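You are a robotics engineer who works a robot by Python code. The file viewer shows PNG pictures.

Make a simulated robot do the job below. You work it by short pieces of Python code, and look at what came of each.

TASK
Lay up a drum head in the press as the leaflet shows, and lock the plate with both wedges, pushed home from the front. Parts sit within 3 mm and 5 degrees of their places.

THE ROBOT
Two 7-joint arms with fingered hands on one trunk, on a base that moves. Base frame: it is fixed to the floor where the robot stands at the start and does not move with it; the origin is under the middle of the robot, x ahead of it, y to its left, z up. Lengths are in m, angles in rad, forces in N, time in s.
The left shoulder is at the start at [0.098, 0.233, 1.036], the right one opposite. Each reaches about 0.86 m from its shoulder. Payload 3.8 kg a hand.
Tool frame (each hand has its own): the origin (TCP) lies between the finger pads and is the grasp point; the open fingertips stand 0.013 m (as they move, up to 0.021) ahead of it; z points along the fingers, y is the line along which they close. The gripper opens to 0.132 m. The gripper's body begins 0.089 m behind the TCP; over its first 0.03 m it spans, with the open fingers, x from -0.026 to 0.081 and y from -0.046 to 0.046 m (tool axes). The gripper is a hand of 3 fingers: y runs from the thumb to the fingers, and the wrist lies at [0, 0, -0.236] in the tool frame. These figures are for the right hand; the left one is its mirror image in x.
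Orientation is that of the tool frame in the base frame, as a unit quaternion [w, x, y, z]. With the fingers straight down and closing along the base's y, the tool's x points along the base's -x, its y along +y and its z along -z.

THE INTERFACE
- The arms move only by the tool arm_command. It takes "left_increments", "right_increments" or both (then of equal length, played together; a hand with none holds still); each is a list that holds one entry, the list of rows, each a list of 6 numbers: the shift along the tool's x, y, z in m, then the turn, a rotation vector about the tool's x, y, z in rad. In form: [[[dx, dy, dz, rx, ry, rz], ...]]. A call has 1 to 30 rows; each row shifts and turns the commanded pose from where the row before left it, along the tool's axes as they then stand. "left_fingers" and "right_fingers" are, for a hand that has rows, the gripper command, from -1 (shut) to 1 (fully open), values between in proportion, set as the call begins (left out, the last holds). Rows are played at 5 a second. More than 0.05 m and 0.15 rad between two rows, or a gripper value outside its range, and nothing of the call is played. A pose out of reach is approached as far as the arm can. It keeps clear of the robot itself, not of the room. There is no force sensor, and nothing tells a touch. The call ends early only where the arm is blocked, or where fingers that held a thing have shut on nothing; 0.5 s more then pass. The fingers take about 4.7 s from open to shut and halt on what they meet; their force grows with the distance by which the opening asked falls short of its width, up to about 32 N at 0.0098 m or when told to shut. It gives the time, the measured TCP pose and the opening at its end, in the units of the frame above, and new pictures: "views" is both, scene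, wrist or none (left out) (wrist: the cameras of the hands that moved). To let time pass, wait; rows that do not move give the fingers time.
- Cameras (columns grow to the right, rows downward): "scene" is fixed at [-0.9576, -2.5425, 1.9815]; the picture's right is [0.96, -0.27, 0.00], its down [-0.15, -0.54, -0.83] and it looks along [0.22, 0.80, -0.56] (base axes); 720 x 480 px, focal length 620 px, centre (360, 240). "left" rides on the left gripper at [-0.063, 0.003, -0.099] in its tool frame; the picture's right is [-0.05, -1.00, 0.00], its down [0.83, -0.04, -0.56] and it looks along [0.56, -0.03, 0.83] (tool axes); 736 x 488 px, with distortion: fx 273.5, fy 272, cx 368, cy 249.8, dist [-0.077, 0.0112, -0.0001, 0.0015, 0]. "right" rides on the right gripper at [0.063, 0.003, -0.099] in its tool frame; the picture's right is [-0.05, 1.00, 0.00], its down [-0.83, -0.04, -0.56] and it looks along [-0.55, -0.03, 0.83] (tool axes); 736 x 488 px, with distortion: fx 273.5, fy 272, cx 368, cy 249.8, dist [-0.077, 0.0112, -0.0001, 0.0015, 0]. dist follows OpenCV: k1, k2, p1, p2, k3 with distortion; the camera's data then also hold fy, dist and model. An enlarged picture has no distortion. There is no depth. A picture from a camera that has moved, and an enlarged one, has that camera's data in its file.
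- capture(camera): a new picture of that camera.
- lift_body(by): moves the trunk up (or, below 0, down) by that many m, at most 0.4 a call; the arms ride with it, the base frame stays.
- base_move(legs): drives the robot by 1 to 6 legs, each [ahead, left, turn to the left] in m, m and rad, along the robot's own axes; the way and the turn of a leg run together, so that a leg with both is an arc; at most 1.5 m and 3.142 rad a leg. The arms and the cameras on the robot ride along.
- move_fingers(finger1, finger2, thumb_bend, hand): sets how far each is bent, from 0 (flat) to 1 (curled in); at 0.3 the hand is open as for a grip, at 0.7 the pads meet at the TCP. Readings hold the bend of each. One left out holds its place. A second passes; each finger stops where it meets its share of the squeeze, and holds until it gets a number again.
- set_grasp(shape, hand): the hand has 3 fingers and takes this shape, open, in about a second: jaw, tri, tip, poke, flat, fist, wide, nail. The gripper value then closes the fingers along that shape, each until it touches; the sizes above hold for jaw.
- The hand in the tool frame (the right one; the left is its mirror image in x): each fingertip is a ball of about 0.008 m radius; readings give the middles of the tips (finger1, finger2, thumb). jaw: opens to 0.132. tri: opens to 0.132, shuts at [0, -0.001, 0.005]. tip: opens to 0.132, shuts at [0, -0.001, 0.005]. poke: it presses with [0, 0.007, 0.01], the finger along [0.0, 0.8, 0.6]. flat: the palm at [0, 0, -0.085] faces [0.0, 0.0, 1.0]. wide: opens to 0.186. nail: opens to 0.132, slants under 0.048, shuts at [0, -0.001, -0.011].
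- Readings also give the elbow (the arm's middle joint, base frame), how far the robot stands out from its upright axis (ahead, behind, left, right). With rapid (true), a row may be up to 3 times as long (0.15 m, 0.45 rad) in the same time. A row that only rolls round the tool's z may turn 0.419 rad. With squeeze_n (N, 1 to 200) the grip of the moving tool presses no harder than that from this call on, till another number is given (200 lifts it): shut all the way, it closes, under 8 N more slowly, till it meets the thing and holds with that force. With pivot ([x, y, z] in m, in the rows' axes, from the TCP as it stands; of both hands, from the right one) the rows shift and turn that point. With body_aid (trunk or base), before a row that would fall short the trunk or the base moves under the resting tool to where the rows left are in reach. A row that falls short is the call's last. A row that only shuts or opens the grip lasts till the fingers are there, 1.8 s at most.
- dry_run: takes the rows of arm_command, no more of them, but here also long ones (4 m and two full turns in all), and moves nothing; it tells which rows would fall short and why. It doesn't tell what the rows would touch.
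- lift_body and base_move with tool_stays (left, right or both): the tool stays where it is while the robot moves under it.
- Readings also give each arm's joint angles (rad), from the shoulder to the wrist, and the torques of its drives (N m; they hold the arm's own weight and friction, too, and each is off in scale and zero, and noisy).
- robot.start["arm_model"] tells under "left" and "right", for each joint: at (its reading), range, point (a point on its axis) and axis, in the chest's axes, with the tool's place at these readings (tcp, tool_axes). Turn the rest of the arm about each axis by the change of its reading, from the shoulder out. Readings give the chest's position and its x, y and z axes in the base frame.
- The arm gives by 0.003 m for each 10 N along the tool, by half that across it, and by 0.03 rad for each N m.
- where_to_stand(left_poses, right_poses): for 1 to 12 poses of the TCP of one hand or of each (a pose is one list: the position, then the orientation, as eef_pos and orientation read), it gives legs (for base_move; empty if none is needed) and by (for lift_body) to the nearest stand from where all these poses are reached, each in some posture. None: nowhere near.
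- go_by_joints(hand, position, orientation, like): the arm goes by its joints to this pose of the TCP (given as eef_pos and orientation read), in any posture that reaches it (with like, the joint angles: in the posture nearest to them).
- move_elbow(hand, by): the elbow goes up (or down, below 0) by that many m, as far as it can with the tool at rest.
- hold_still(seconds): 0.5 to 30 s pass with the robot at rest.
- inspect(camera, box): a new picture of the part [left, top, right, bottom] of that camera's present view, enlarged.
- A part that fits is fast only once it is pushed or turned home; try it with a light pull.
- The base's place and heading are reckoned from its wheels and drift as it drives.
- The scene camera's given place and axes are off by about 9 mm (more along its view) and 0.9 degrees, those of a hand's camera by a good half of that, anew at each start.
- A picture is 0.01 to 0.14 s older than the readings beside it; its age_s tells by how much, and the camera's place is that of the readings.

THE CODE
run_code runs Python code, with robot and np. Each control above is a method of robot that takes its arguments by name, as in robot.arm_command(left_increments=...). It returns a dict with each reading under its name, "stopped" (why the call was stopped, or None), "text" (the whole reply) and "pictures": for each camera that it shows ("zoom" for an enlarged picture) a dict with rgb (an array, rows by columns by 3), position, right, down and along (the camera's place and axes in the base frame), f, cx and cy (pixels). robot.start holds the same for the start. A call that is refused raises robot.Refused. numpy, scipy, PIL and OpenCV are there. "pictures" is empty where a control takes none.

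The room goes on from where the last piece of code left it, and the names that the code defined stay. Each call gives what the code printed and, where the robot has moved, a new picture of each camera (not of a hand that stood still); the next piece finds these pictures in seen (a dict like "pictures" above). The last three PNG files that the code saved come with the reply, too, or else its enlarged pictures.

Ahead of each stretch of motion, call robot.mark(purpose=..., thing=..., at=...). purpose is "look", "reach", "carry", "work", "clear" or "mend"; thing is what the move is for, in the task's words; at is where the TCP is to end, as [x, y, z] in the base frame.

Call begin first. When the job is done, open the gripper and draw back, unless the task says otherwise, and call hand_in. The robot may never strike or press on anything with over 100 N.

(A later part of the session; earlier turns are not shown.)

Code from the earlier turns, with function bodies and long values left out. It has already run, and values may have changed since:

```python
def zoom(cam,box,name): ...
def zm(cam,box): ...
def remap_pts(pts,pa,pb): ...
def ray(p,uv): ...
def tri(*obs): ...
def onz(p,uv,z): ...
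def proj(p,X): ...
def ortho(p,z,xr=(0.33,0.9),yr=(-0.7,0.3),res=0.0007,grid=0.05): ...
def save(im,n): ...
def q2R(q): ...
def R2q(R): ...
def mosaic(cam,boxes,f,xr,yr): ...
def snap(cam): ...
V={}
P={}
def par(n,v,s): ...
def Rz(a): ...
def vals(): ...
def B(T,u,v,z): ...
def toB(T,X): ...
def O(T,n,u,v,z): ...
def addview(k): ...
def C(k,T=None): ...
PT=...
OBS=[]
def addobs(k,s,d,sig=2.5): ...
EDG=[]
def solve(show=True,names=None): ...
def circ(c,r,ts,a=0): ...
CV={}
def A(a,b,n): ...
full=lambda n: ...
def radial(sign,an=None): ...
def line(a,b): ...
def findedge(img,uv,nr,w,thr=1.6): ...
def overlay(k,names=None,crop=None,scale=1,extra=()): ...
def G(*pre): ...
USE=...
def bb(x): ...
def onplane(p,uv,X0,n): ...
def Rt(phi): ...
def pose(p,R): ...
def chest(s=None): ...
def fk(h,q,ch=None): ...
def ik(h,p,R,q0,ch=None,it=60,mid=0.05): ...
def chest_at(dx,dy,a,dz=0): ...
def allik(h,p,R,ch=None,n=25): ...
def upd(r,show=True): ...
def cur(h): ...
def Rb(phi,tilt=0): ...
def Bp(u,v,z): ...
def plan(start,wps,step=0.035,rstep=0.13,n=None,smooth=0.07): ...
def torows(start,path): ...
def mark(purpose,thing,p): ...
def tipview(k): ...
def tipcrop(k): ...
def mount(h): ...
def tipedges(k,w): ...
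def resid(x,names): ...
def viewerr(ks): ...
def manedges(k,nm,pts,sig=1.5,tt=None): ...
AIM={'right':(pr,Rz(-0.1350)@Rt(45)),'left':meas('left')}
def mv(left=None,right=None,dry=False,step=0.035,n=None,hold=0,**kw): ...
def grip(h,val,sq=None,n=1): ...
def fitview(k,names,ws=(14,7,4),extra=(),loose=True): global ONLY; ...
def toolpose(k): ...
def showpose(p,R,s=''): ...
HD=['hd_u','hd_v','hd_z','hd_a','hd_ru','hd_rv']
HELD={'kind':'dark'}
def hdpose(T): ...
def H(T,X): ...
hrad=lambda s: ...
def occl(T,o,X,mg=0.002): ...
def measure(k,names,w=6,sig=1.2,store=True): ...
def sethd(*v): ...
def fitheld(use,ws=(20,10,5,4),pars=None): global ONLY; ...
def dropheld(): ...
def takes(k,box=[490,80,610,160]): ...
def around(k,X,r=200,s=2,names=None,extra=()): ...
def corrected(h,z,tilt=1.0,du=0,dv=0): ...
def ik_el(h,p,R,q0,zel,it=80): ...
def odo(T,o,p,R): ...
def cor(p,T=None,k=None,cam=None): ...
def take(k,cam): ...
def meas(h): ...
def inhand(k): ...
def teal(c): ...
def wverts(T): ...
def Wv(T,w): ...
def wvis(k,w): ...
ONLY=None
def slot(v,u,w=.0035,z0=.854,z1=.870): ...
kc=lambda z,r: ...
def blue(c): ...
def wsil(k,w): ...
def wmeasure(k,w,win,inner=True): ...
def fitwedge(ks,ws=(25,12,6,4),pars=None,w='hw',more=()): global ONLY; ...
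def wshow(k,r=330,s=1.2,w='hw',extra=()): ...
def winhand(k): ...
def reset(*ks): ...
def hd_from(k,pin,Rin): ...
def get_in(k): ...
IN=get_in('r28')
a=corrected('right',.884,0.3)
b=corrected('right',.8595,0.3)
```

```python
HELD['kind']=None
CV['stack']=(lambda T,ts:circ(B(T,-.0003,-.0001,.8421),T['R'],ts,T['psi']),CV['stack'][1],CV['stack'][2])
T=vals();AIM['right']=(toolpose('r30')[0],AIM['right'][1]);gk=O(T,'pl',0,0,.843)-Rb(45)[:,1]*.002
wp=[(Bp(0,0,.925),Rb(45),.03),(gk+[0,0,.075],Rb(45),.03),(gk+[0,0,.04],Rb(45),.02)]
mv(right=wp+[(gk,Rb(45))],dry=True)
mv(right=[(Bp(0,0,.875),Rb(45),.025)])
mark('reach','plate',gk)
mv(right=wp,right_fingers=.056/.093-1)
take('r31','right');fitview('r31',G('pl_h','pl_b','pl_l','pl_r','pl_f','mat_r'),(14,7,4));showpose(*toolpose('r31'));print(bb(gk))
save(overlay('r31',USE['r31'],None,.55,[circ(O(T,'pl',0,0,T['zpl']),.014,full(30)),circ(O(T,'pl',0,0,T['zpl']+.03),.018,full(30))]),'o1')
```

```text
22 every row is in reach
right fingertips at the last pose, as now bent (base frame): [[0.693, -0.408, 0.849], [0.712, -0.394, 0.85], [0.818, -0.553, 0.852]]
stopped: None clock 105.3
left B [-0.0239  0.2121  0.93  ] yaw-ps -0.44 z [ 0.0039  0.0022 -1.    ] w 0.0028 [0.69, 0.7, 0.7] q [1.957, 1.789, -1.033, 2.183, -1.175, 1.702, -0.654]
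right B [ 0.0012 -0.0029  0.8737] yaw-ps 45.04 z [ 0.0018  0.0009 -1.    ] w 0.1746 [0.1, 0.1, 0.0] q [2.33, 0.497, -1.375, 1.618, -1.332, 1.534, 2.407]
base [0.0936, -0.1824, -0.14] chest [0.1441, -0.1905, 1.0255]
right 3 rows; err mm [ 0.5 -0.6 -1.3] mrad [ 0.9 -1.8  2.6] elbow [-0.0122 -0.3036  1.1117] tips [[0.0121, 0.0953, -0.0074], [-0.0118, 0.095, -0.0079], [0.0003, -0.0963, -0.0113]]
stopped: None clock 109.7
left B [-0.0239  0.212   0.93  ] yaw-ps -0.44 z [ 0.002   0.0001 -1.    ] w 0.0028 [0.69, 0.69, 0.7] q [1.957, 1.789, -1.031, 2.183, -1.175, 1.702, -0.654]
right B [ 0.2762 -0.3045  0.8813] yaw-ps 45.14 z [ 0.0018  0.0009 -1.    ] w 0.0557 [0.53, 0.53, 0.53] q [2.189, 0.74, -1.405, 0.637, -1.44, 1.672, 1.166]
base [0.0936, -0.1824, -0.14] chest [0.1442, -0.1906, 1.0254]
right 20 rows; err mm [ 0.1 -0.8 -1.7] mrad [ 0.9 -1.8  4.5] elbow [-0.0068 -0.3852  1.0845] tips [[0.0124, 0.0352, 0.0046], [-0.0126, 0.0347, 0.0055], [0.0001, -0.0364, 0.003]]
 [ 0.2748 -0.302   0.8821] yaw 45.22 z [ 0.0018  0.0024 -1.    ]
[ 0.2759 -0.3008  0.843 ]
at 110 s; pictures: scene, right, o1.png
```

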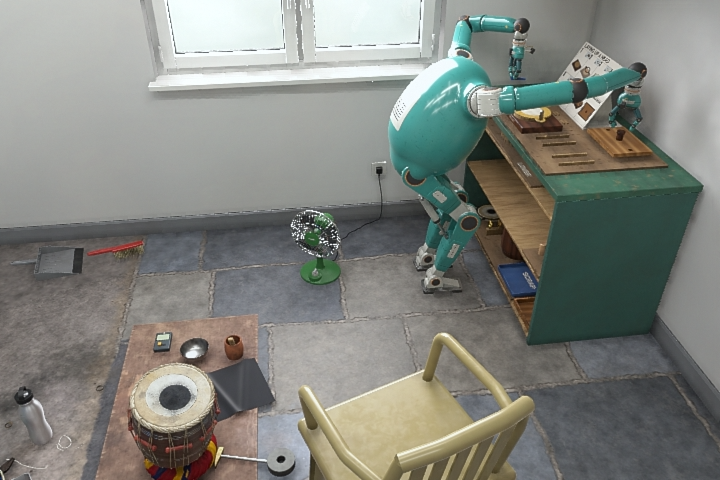

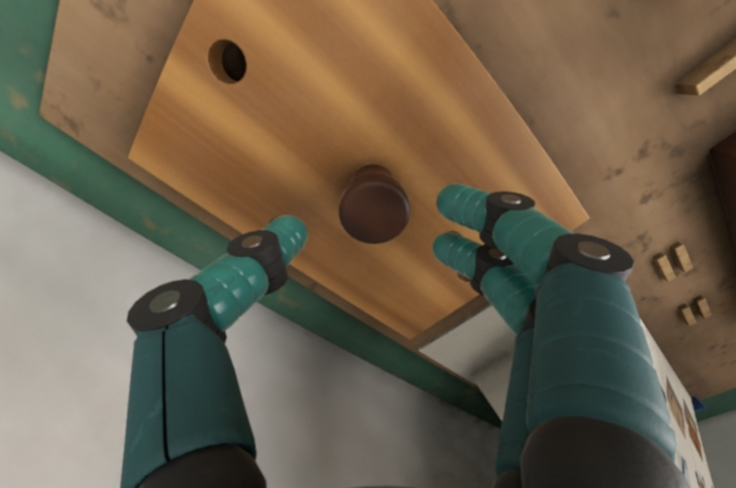

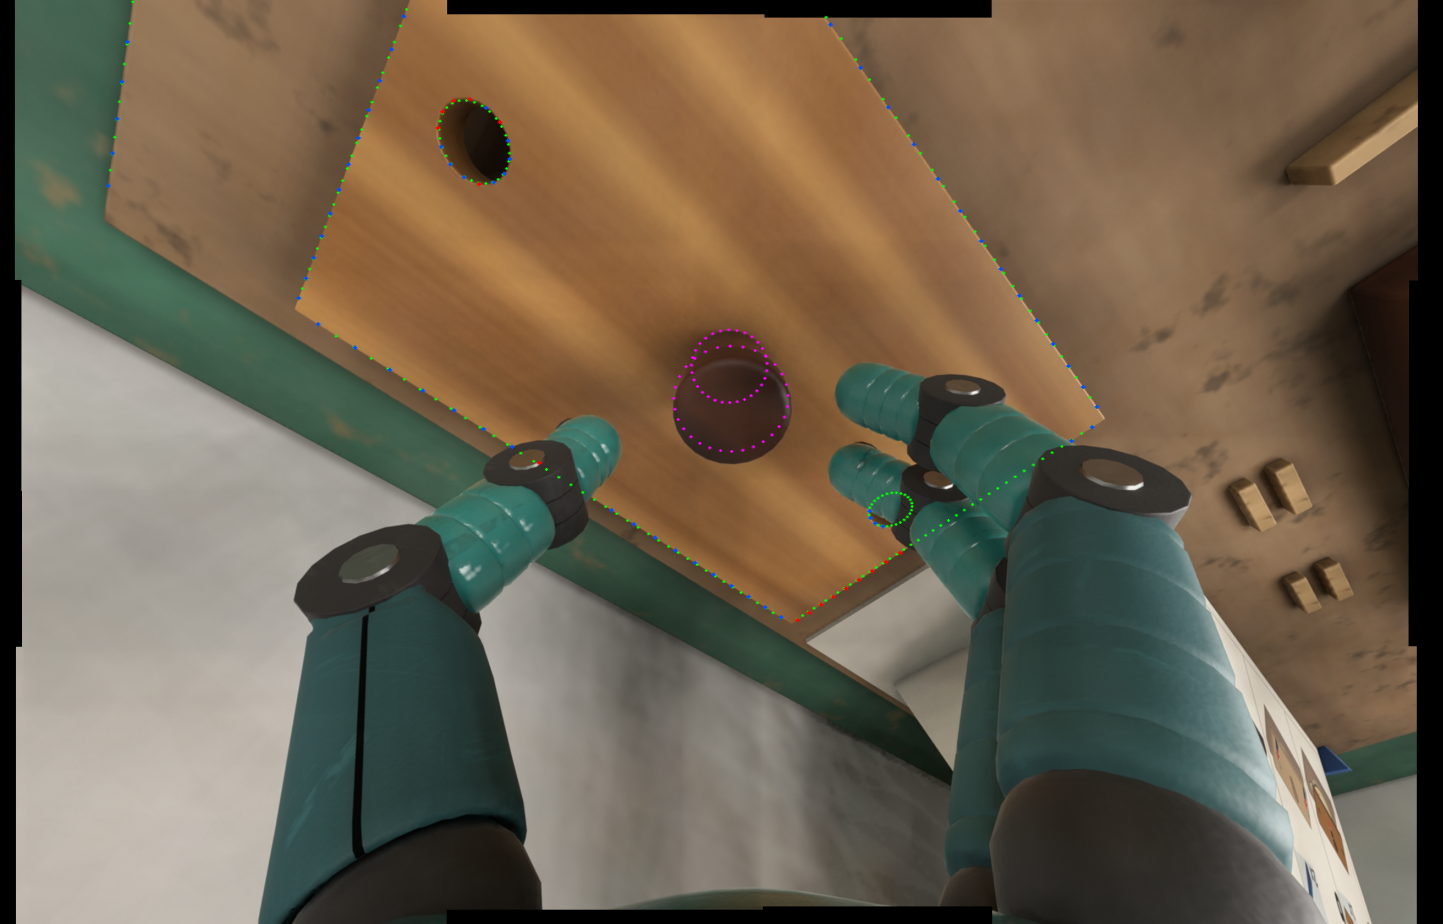

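```python
for nm,a,b,nv in(('hp_f',(-1,1),(-1,-1),(-1,0,0)),('hp_b',(1,1),(1,-1),(1,0,0)),('hp_l',(-1,1),(1,1),(0,1,0)),('hp_r',(-1,-1),(1,-1),(0,-1,0))):
    CV[nm]=((lambda T,ts,a=np.array(a+(0,)),b=np.array(b+(0,)):H(T,(a+np.outer(ts,b-a))*[T['pla'],T['plb'],0])),np.linspace(.03,.97,30),lambda T,ts,nv=nv:np.tile(hdpose(T)[1]@nv,(len(ts),1)))
for s,l in((1,'L'),(-1,'R')): CV['hp_h'+l]=(lambda T,ts,s=s:H(T,circ((0,s*T['h'],0),.0098,ts)),full(24),None)
AIM['right']=(toolpose('r31')[0],AIM['right'][1])
mv(right=[(gk,Rb(45),.012)])
grip('right',-1,200,3)
mark('carry','plate',Bp(0,0,.879))
mv(right=[(gk+[0,0,.02],Rb(45),.006)])
HELD['kind']='pl'
take('r32','right');takes('s32',[560,100,680,180]);sethd(*bb(O(T,'pl',0,0,.84)),0,0,0)
fitheld({'r32':G('hp_hR','hp_f','hp_b','hp_l','hp_r','mat_r'),'s32':G('hp_h','hp_b')},(24,12,6,4));inhand('r32')
save(overlay('r32',USE['r32'],None,.55),'o1');save(overlay('s32',USE['s32'],None,1.5),'o2');dropheld()
```

```text
stopped: None clock 111.4
left B [-0.0239  0.212   0.9301] yaw-ps -0.44 z [ 0.0039  0.0022 -1.    ] w 0.0028 [0.69, 0.69, 0.7] q [1.957, 1.789, -1.031, 2.183, -1.175, 1.702, -0.654]
right B [ 0.2763 -0.3028  0.8421] yaw-ps 45.14 z [ 0.0018  0.0009 -1.    ] w 0.0557 [0.53, 0.53, 0.53] q [2.124, 0.745, -1.407, 0.688, -1.449, 1.606, 1.194]
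base [0.0936, -0.1824, -0.14] chest [0.1441, -0.1906, 1.0254]
right 6 rows; err mm [ 0.1  1.  -0.9] mrad [ 0.9 -1.8  4.5] elbow [-0.0091 -0.3907  1.0634] tips [[0.0124, 0.0352, 0.0046], [-0.0126, 0.0347, 0.0055], [0.0001, -0.0364, 0.003]]
grip None 113.9 0.0209 [0.65, 0.66, 0.63] [[0.0123, 0.0168, 0.0047], [-0.0113, 0.0149, 0.0052], [0.0, -0.0197, 0.0031]] [ 0.2767 -0.3025  0.8413]
stopped: None clock 115.8
left B [-0.0239  0.2104  0.9291] yaw-ps -0.44 z [ 0.0039  0.0022 -1.    ] w 0.0028 [0.69, 0.69, 0.7] q [1.957, 1.789, -1.031, 2.183, -1.175, 1.702, -0.654]
right B [ 0.2781 -0.3034  0.8638] yaw-ps 45.04 z [-0.0009  0.0018 -1.    ] w 0.021 [0.65, 0.66, 0.63] q [2.161, 0.738, -1.403, 0.653, -1.445, 1.644, 1.176]
base [0.0936, -0.1824, -0.14] chest [0.1445, -0.1908, 1.0254]
right 6 rows; err mm [1.9 0.4 0.8] mrad [1.8 0.9 2.6] elbow [-0.0098 -0.3898  1.0723] tips [[0.0123, 0.0168, 0.0047], [-0.0113, 0.0149, 0.0052], [-0.0001, -0.0177, 0.0027]]
cost 31.194137722329184 126
hd_u 0.2752±0.4; hd_v -0.3010±0.4; hd_z 0.8403±0.2; hd_a -0.0120±2.2; hd_ru 0.0231±1.8; hd_rv -0.0336±2.5
in hand [0.0023 0.0017 0.0241] normal [ 0.0369  0.0087 -0.9993] axis [-0.7181  0.6956 -0.0205]
at 116 s; pictures: scene, right, o1.png, o2.png
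```

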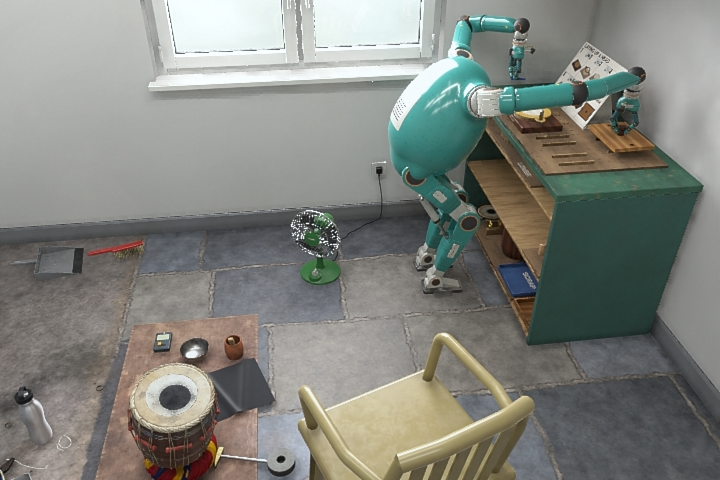

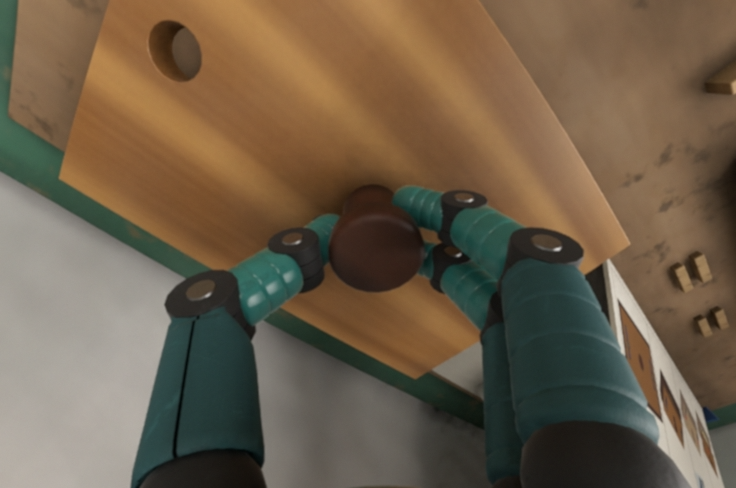

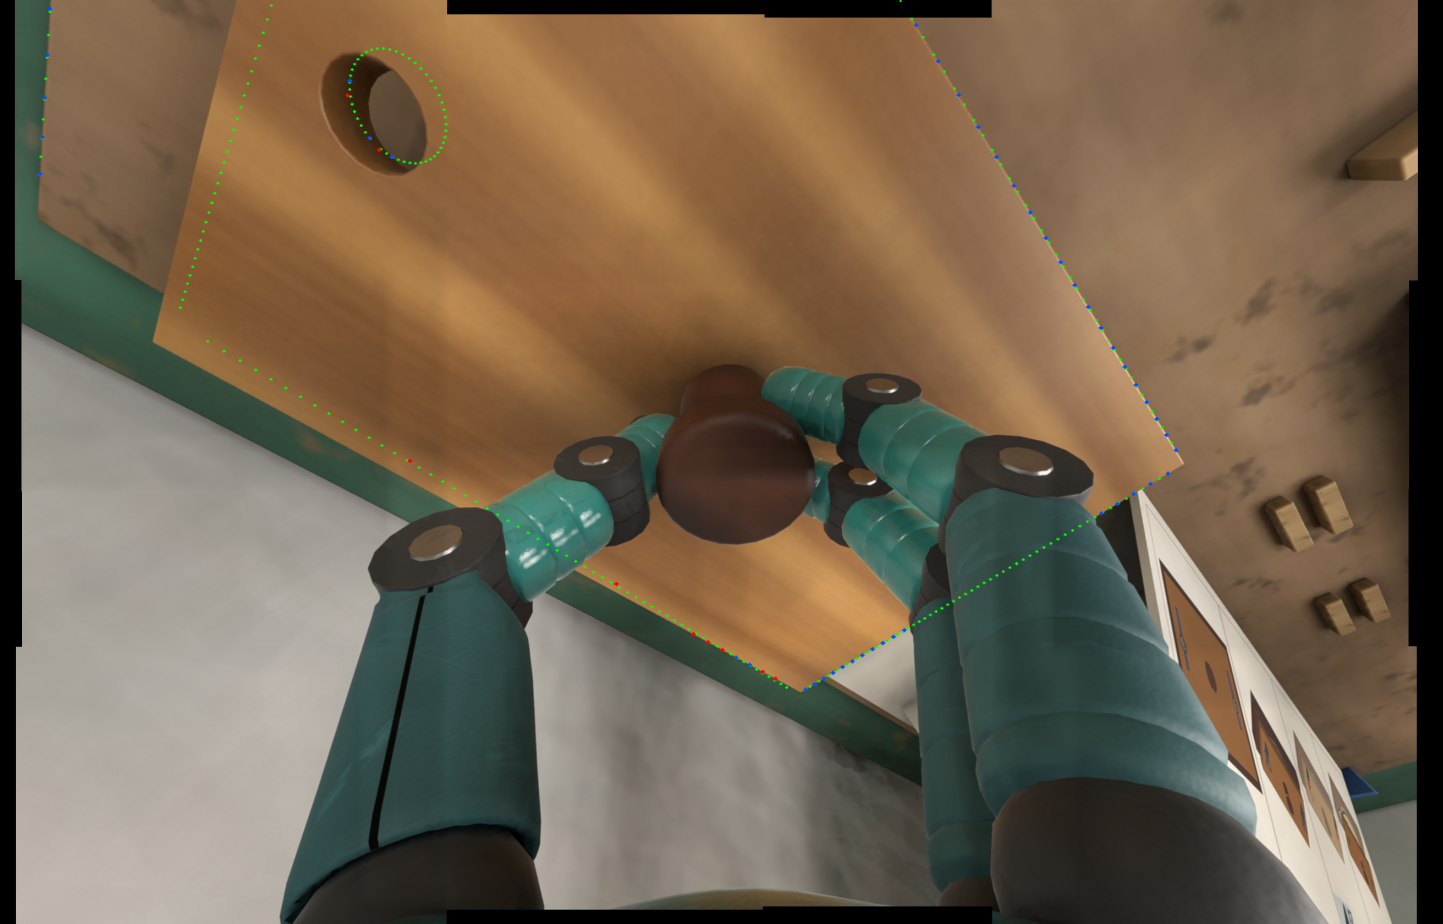

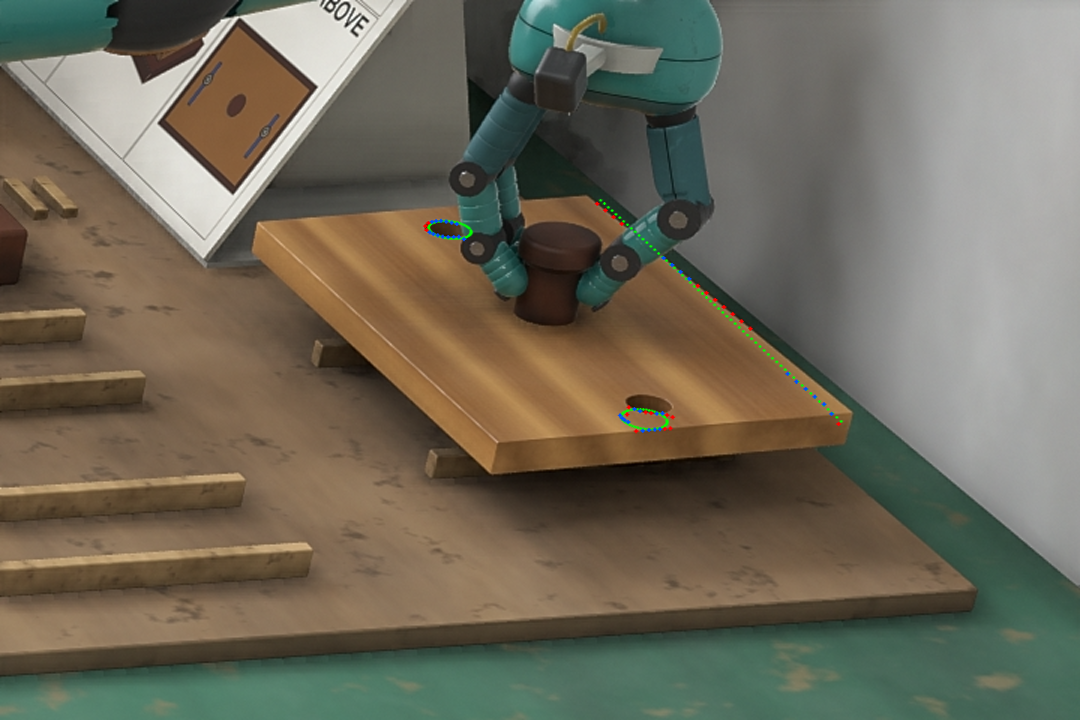

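```python
for a,sa in(('f',-1),('b',1)):
  for b,sb in(('r',-1),('l',1)): PT['hp'+a+b]=lambda T,sa=sa,sb=sb:H(T,[sa*T['pla'],sb*T['plb'],0])[0]
PT['hpR']=lambda T:H(T,[0,-T['h'],0])[0];PT['hpL']=lambda T:H(T,[0,T['h'],0])[0]
def initpts(d):
    global ONLY
    n0=len(OBS)
    for k,(s,pts) in d.items(): addobs(k,s,pts,3)
    ONLY=list(d)
    try: solve(True,HD)
    finally: ONLY=None;del OBS[n0:]
reset('r32')
initpts({'r32':(.55,dict(hpbr=(153,342),hpbl=(801,692),hpfl=(1184,463),hpR=(374,114))),'s32':(1.5,dict(hpfl=(257,223),hpbl=(588,195),hpbr=(851,411),hpfr=(498,443),hpR=(649,404)))})
fitheld({'r32':G('hp_hR','hp_f','hp_b','hp_l','hp_r','mat_r'),'s32':G('hp_hR','hp_b')},(10,6,4));inhand('r32');dropheld()
IN=get_in('r32')
def for_obj(p,R,IN):
    Rt_=R@IN[1].T;return p-Rt_@IN[0],Rt_
Rbench=Rz(P['psi'][0])
wp=[(*for_obj(Bp(.22,-.305,.885),Rbench,IN),.02),(*for_obj(Bp(.09,-.28,.925),Rbench,IN),.025),(*for_obj(Bp(.02,-.12,.925),Rbench,IN),.025),(*for_obj(Bp(0,-.01,.922),Rbench,IN),.022),(*for_obj(Bp(0,0,.91),Rbench,IN),.01)]
showpose(*wp[-1][:2]);mv(right=wp,dry=True)
save(overlay('r32',USE['r32'],None,.55),'o1')
```

```text
cost 4.050826618950189 24
hd_u 0.2760±0.3; hd_v -0.2993±0.4; hd_z 0.8446±0.3; hd_a 0.0003±2.0; hd_ru -0.0117±4.0; hd_rv -0.0230±4.5
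cost 23.90073512907242 165
hd_u 0.2748±0.5; hd_v -0.3003±0.3; hd_z 0.8439±0.3; hd_a -0.0022±2.2; hd_ru -0.0124±2.0; hd_rv -0.0211±2.4
in hand [0.0009 0.0008 0.0204] normal [ 0.006   0.0241 -0.9997] axis [-0.7105  0.7036  0.0128]
 [ 0.0016 -0.0001  0.9303] yaw 45.27 z [-0.0213  0.0128 -0.9997]
25 every row is in reach
right fingertips at the last pose, as now bent (base frame): [[0.51, -0.135, 0.925], [0.531, -0.122, 0.925], [0.541, -0.156, 0.926]]
at 116 s; pictures: scene, o1.png
```

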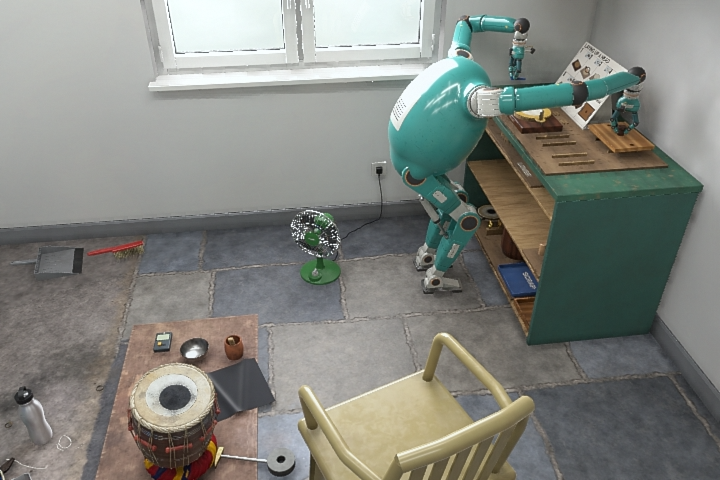

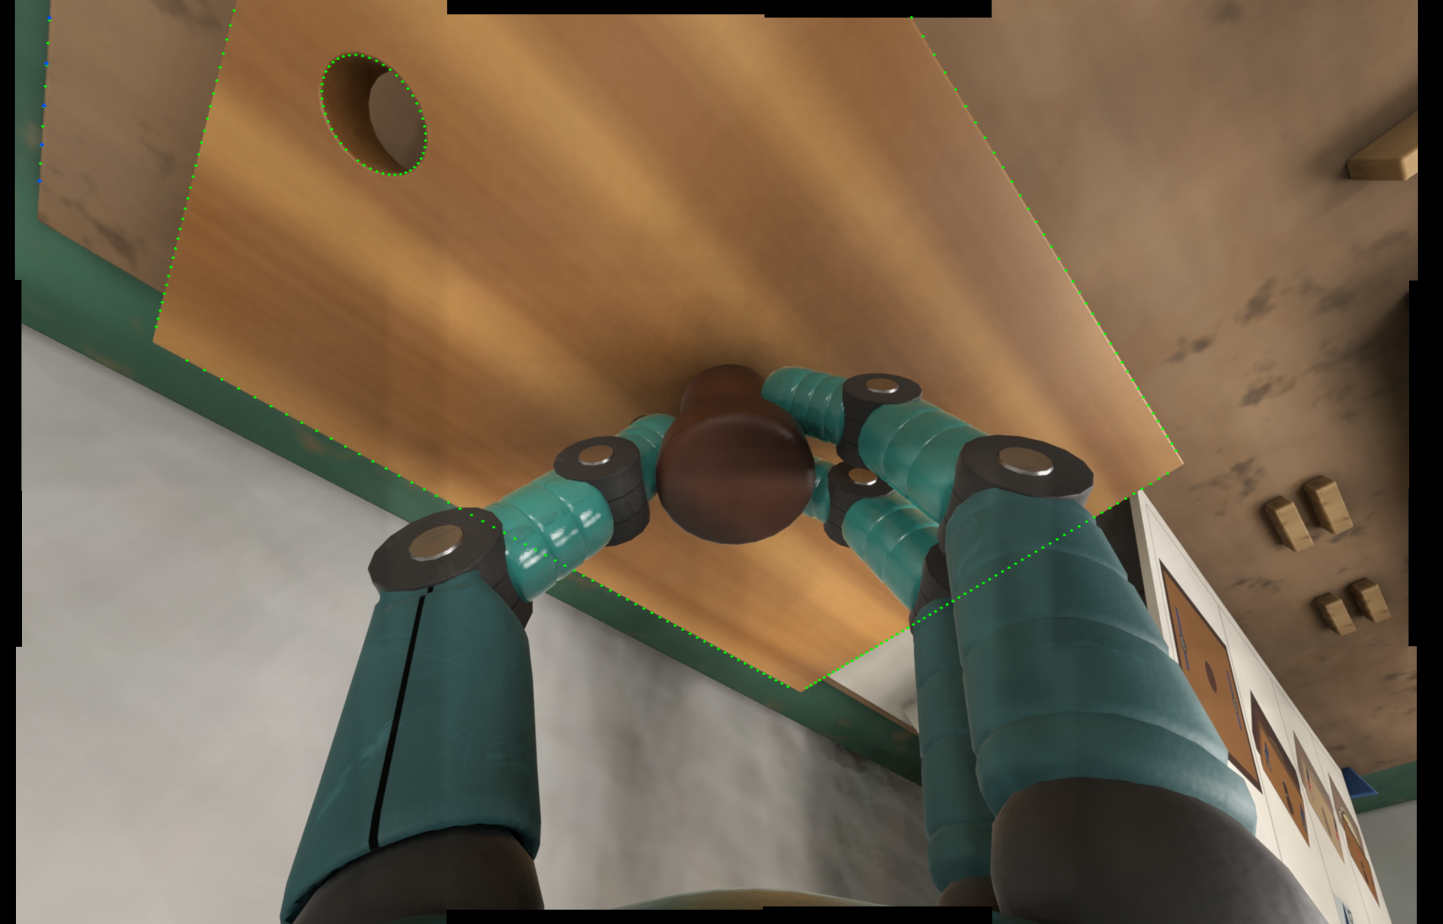

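```python
mv(right=wp)
take('r33','right');take('l33','left');takes('s33');hd_from('r33',*IN)
fitview('r33',G('mat_l'),(12,6));fitview('l33',G('mat_f','mat_l'),(12,6));hd_from('r33',*IN)
fitheld({'r33':G('hp_hR','hp_f','hp_b','hp_l','hp_r','mat_l')},(16,8,4))
fitheld({'r33':G('hp_hR','hp_f','hp_b','hp_l','hp_r','mat_l'),'l33':G('hp_hL','hp_f','hp_b','mat_f','mat_l'),'s33':G('hp_hR','hp_b')},(12,6,4));inhand('r33')
save(overlay('r33',USE['r33']+['topR'],None,.55),'o1');save(np.hstack([around('l33',Bp(0,.1,.89),400,1,USE['l33']+['topL']),around('s33',Bp(0,-.1,.89),200,2)]),'o2');dropheld()
```

```text
stopped: None clock 121.1
left B [-0.0239  0.2107  0.929 ] yaw-ps -0.44 z [ 0.002   0.0001 -1.    ] w 0.0028 [0.69, 0.69, 0.7] q [1.958, 1.789, -1.031, 2.183, -1.175, 1.703, -0.654]
right B [ 0.0043 -0.001   0.9295] yaw-ps 45.03 z [-0.0205  0.0099 -0.9997] w 0.0211 [0.65, 0.66, 0.63] q [2.429, 0.517, -1.347, 1.539, -1.213, 1.595, 2.347]
base [0.0936, -0.1824, -0.14] chest [0.1446, -0.1894, 1.0249]
right 25 rows; err mm [ 1.9  1.5 -0.8] mrad [-2.9 -0.8 -2.2] elbow [-0.0195 -0.3012  1.1449] tips [[0.0123, 0.0168, 0.0047], [-0.0113, 0.0149, 0.0052], [-0.0001, -0.0177, 0.0027]]
cost 22.656826130807623 127
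hd_u 0.0016±1.5; hd_v 0.0012±1.3; hd_z 0.9103±1.1; hd_a -0.0011±2.6; hd_ru -0.0032±2.4; hd_rv -0.0066±2.0
cost 33.52563887159883 239
hd_u 0.0013±0.3; hd_v 0.0020±0.6; hd_z 0.9099±0.3; hd_a -0.0007±1.6; hd_ru -0.0045±0.8; hd_rv -0.0074±1.5
in hand [0.0008 0.0008 0.0202] normal [ 0.0089  0.0296 -0.9995] axis [-0.7099  0.7041  0.0145]
at 121 s; pictures: scene, right, o1.png, o2.png
```

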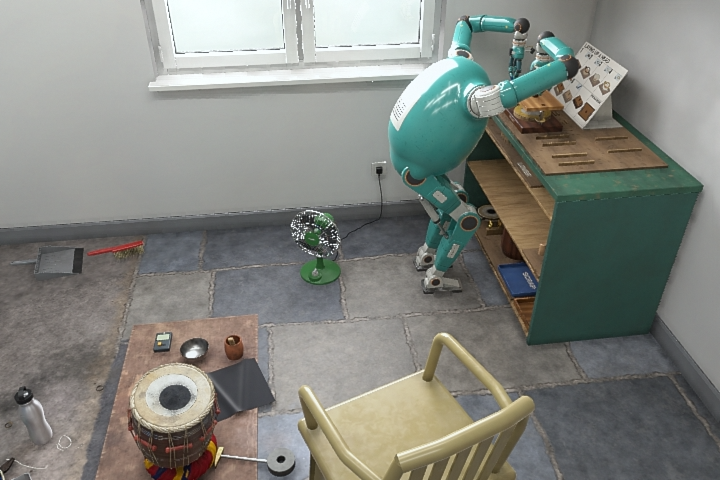

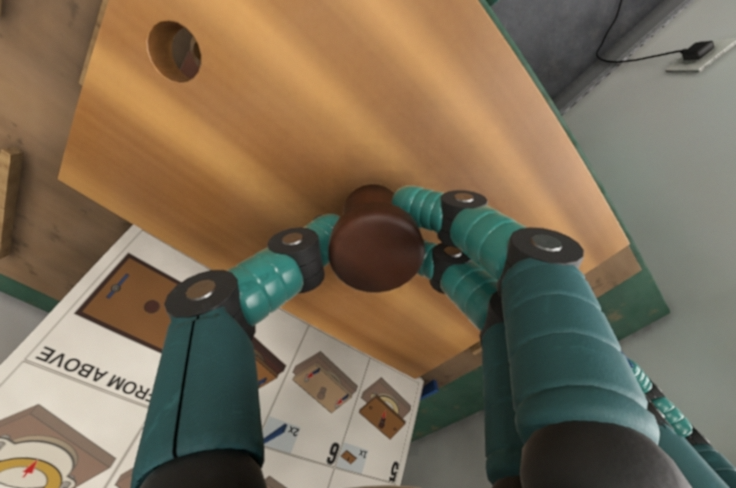

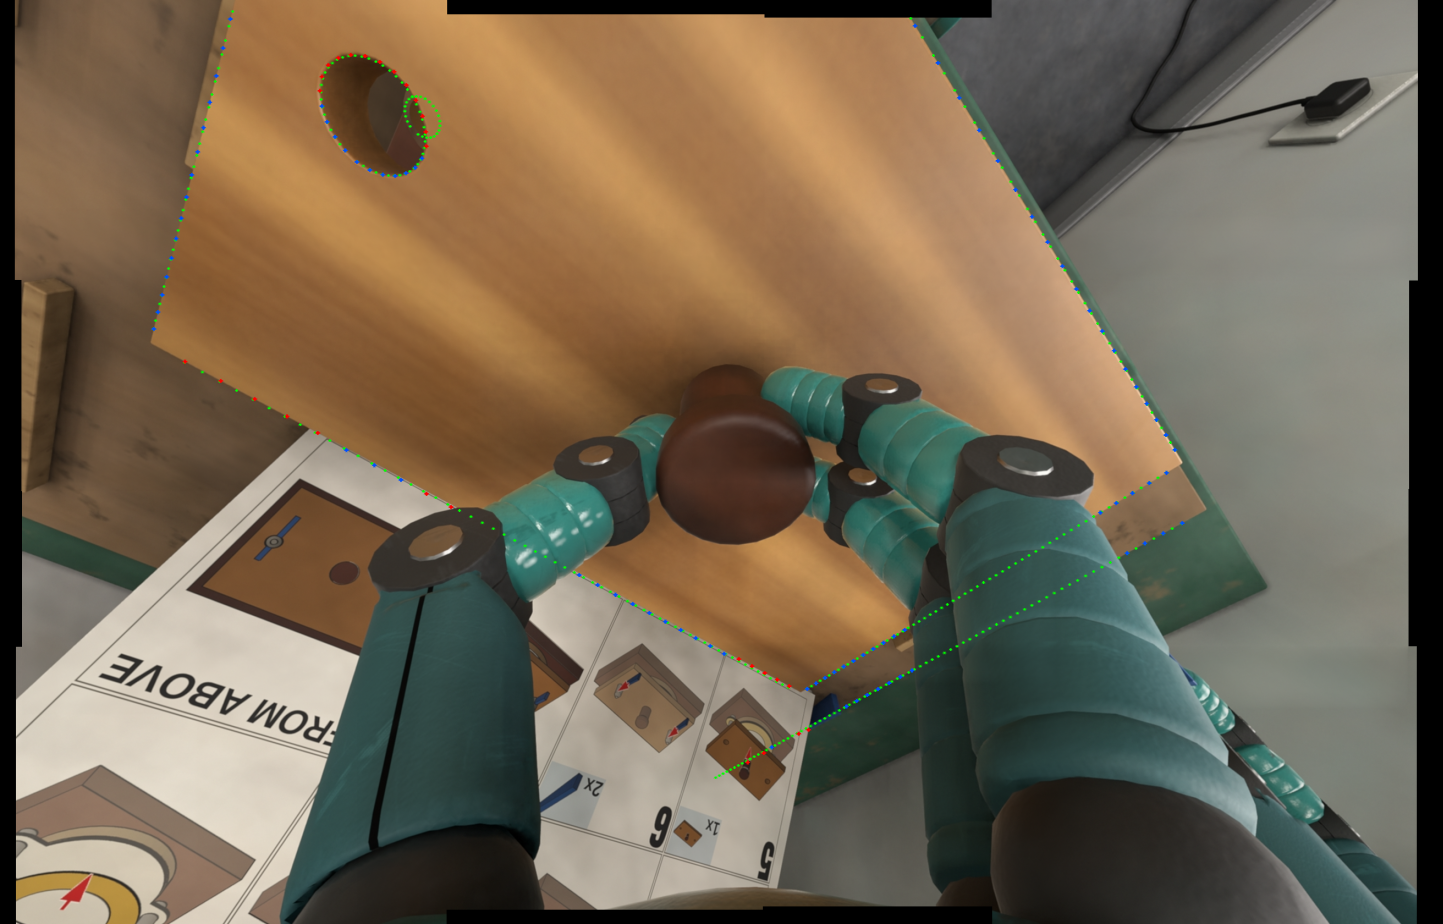

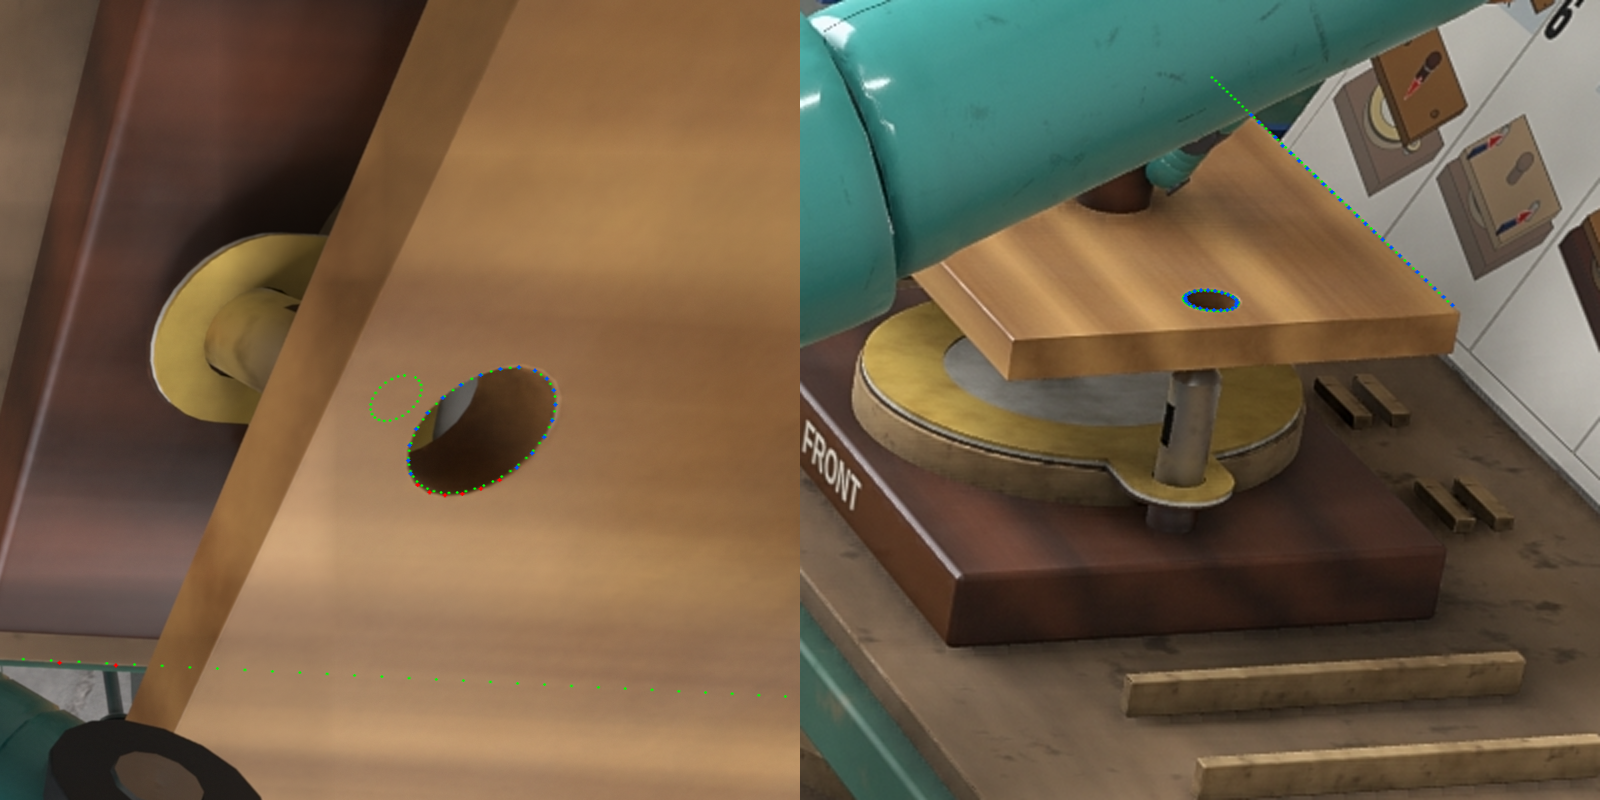

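```python
for s,l in((1,'L'),(-1,'R')): CV['hp_h'+l]=(lambda T,ts,s=s:H(T,circ((0,s*T['h'],0),.0100,ts)),full(24),None)
CV['slugL']=(lambda T,ts:circ(B(T,-.0003,T['h']-.0001,.8421),T['rlug'],ts,T['psi']),A(5,175,24),None)
IN=get_in('r33')
mv(right=[(*corrected('right',.8995,0.7),.006)])
take('r34','right');take('l34','left');takes('s34');hd_from('r34',*IN)
fitview('r34',G('mat_l'),(12,6));fitview('l34',G('mat_f','mat_l'),(12,6));hd_from('r34',*IN)
fitheld({'r34':G('hp_hR','hp_f','hp_b','hp_l','hp_r','mat_l'),'l34':G('hp_hL','hp_f','hp_b','mat_f','mat_l','slugL'),'s34':G('hp_hR','hp_b')},(16,8,4))
fitheld({'r34':G('hp_hR','hp_f','hp_b','hp_l','hp_r','mat_l','topR'),'l34':G('hp_hL','hp_f','hp_b','mat_f','mat_l','slugL','topL'),'s34':G('hp_hR','hp_b')},(8,4));inhand('r34')
save(np.hstack([around('l34',Bp(0,.1,.89),150,2.5,USE['l34']+['topL']),around('r34',Bp(0,-.1,.89),150,2.5)]),'o2');dropheld()
```

```text
stopped: None clock 122.2
left B [-0.024   0.2107  0.9291] yaw-ps -0.44 z [ 0.0039  0.0022 -1.    ] w 0.0028 [0.69, 0.69, 0.7] q [1.958, 1.789, -1.031, 2.183, -1.175, 1.703, -0.654]
right B [ 0.0037 -0.0042  0.9189] yaw-ps 45.03 z [-0.0268  0.0135 -0.9995] w 0.021 [0.65, 0.66, 0.63] q [2.41, 0.525, -1.354, 1.56, -1.222, 1.58, 2.353]
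base [0.0936, -0.1824, -0.14] chest [0.1445, -0.1895, 1.0249]
right 4 rows; err mm [ 2.5  0.4 -1.1] mrad [-2.5  0.4 -2.8] elbow [-0.0187 -0.3033  1.1406] tips [[0.0123, 0.0168, 0.0047], [-0.0113, 0.0149, 0.0052], [-0.0001, -0.0177, 0.0027]]
cost 37.128431429820985 271
hd_u -0.0006±0.2; hd_v -0.0030±0.1; hd_z 0.8999±0.1; hd_a -0.0028±1.4; hd_ru -0.0008±0.8; hd_rv 0.0028±1.4
cost 40.30997948139569 276
hd_u -0.0005±0.2; hd_v -0.0030±0.1; hd_z 0.8999±0.1; hd_a -0.0018±1.3; hd_ru -0.0007±0.7; hd_rv 0.0035±1.4
in hand [0.001  0.0007 0.0204] normal [ 0.0089  0.0265 -0.9996] axis [-0.7104  0.7037  0.0123]
at 122 s; pictures: scene, right, o2.png
```

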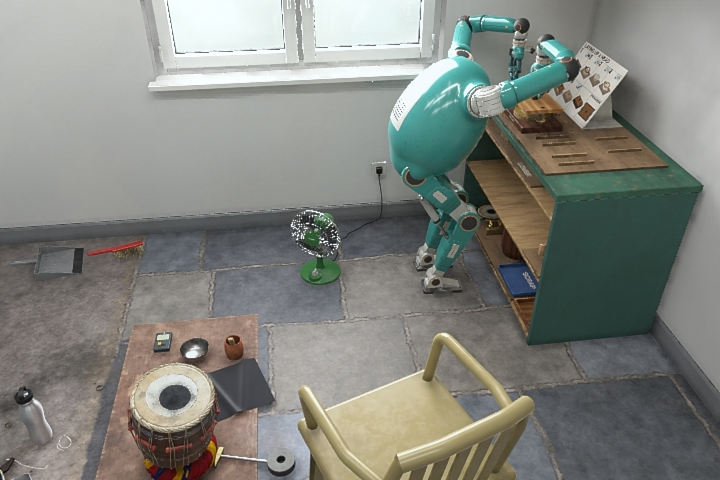

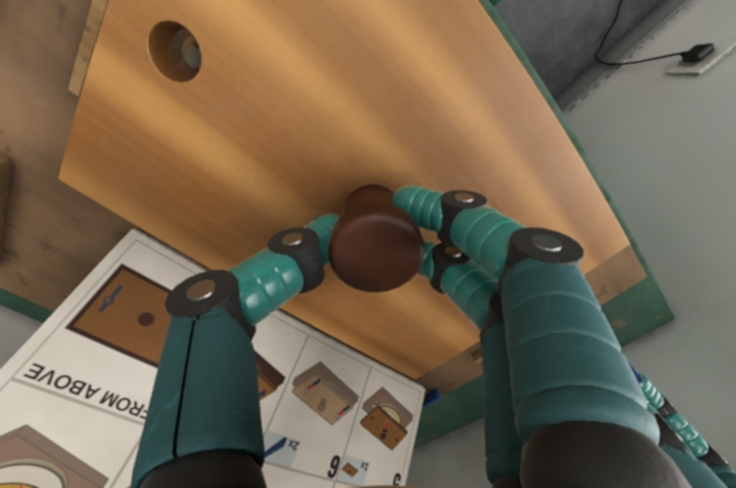

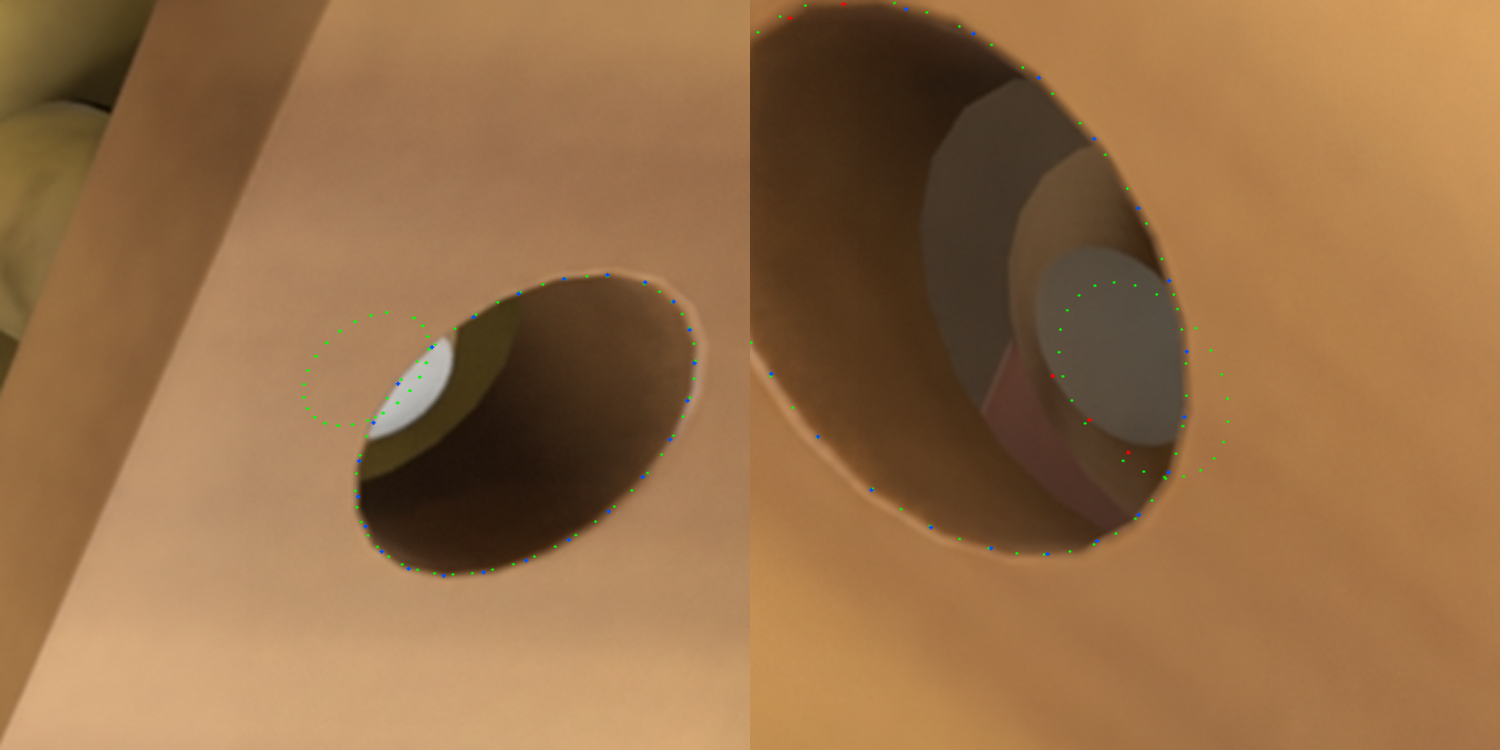

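```python
def uncrop(k,X,r,s,pts):
    c=proj(C(k),X)[0];H_,W_=V[k]['rgb'].shape[:2];return np.array(pts)/s+[int(np.clip(c[0]-r,0,W_-2*r)),int(np.clip(c[1]-r,0,H_-2*r))]
pL=uncrop('l34',Bp(0,.1,.89),150,2.5,[(447,340),(453,360),(447,388),(425,415),(395,433),(372,438)])
pR=uncrop('r34',Bp(0,-.1,.89),150,2.5,np.array([(1036,310),(1045,270),(1075,248),(1110,247),(1150,268),(1045,360),(1075,408),(1115,437),(1155,445)])-[750,0])
EDG[:]=[e for e in EDG if e[0] not in('r34','l34')]
for it in range(3):
    manedges('l34','topL',pL,.5);manedges('r34','topR',pR,.5)
    fitheld({'r34':G('hp_hR','hp_f','hp_b','hp_l','hp_r'),'l34':G('hp_hL','hp_f','hp_b')},(5,))
fitheld({'r34':G('hp_hR','hp_f','hp_b','hp_l','hp_r','mat_l'),'l34':G('hp_hL','hp_f','hp_b','mat_f','mat_l'),'s34':G('hp_hR','hp_b')},(8,4));inhand('r34');showpose(*toolpose('l34'));showpose(*toolpose('l30'))
save(np.hstack([around('l34',Bp(0,.1,.89),300,1.25,USE['l34']+['topL','slugL']),around('r34',Bp(0,-.1,.89),150,2.5,USE['r34']+['topR'])]),'o2');dropheld()
```

```text
cost 39.379976124367246 177
hd_u 0.0003±0.1; hd_v -0.0018±0.3; hd_z 0.8992±0.4; hd_a -0.0004±1.4; hd_ru -0.0042±1.4; hd_rv 0.0016±2.7
cost 24.855484276537673 177
hd_u 0.0002±0.1; hd_v -0.0020±0.2; hd_z 0.8987±0.4; hd_a 0.0003±1.2; hd_ru -0.0023±1.2; hd_rv 0.0021±2.7
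cost 24.996781662556135 177
hd_u 0.0002±0.1; hd_v -0.0021±0.2; hd_z 0.8986±0.4; hd_a 0.0004±1.1; hd_ru -0.0022±1.2; hd_rv 0.0022±2.7
cost 34.58191397421005 259
hd_u 0.0002±0.1; hd_v -0.0018±0.1; hd_z 0.8990±0.1; hd_a -0.0007±0.6; hd_ru -0.0038±0.6; hd_rv 0.0028±1.5
in hand [0.001  0.0008 0.0207] normal [ 0.007   0.0287 -0.9996] axis [-0.7097  0.7043  0.0153]
 [-0.0255  0.2132  0.9296] yaw -0.20 z [ 0.0005 -0.0018 -1.    ]
 [-0.0258  0.2128  0.9298] yaw -0.29 z [ 0.0023 -0.     -1.    ]
at 122 s; pictures: o2.png
```

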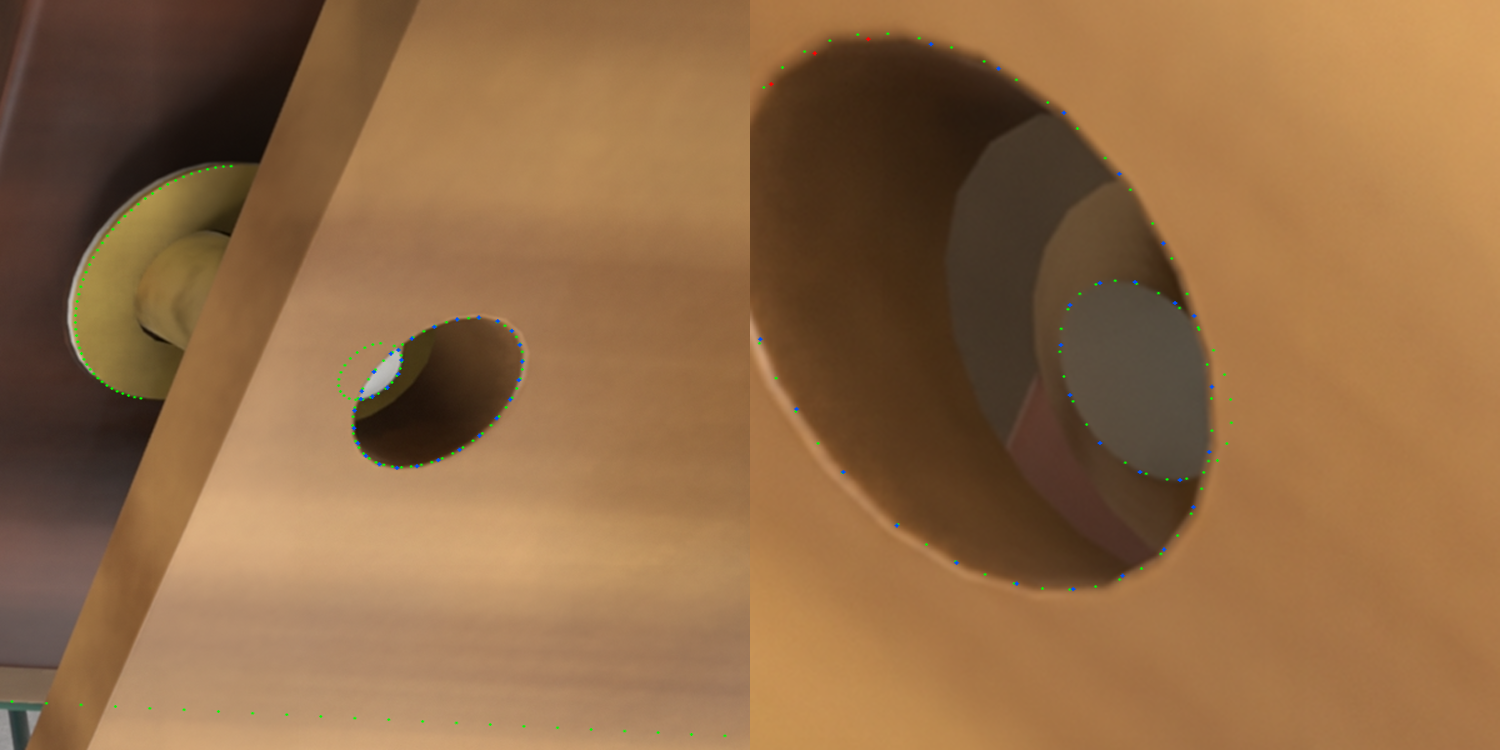

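```python
IN=get_in('r34')
a=corrected('right',.8982,0.0,dv=-.0003);b=corrected('right',.884,0.0,dv=-.0003)
mv(right=[(*a,.001),(*b,.004)])
take('r35','right');take('l35','left');takes('s35');hd_from('r35',*IN)
fitview('r35',G('mat_l','topR'),(20,10,5));fitview('l35',G('mat_f','mat_l','topL'),(14,6));hd_from('r35',*IN)
fitheld({'r35':G('hp_hR','hp_f','hp_b','hp_l','hp_r','mat_l','topR'),'l35':G('hp_hL','hp_f','hp_b','mat_f','mat_l','topL'),'s35':G('hp_b')},(14,8,4));inhand('r35')
save(np.hstack([around('l35',Bp(0,.1,.885),150,2.5),around('r35',Bp(0,-.1,.885),150,2.5)]),'o2');dropheld()
```

```text
stopped: None clock 124.2
left B [-0.0239  0.2106  0.929 ] yaw-ps -0.44 z [ 0.0039  0.0022 -1.    ] w 0.0028 [0.69, 0.69, 0.7] q [1.958, 1.789, -1.031, 2.183, -1.175, 1.703, -0.654]
right B [ 0.0037 -0.0028  0.9033] yaw-ps 45.03 z [-0.0268  0.0135 -0.9995] w 0.0211 [0.65, 0.66, 0.63] q [2.389, 0.518, -1.368, 1.574, -1.243, 1.555, 2.361]
base [0.0936, -0.1824, -0.14] chest [0.1446, -0.1895, 1.0249]
right 8 rows; err mm [ 2.6  0.2 -1.6] mrad [-2.5  0.4 -3.5] elbow [-0.0155 -0.3002  1.1313] tips [[0.0123, 0.0159, 0.0049], [-0.0113, 0.0149, 0.0052], [-0.0001, -0.0177, 0.0027]]
cost 25.503530532145632 242
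hd_u -0.0001±0.1; hd_v -0.0009±0.1; hd_z 0.8842±0.2; hd_a 0.0002±0.8; hd_ru -0.0036±0.8; hd_rv 0.0074±1.5
in hand [0.0011 0.0007 0.0206] normal [ 0.0038  0.0255 -0.9997] axis [-0.7088  0.7052  0.0153]
at 124 s; pictures: scene, right, o2.png
```

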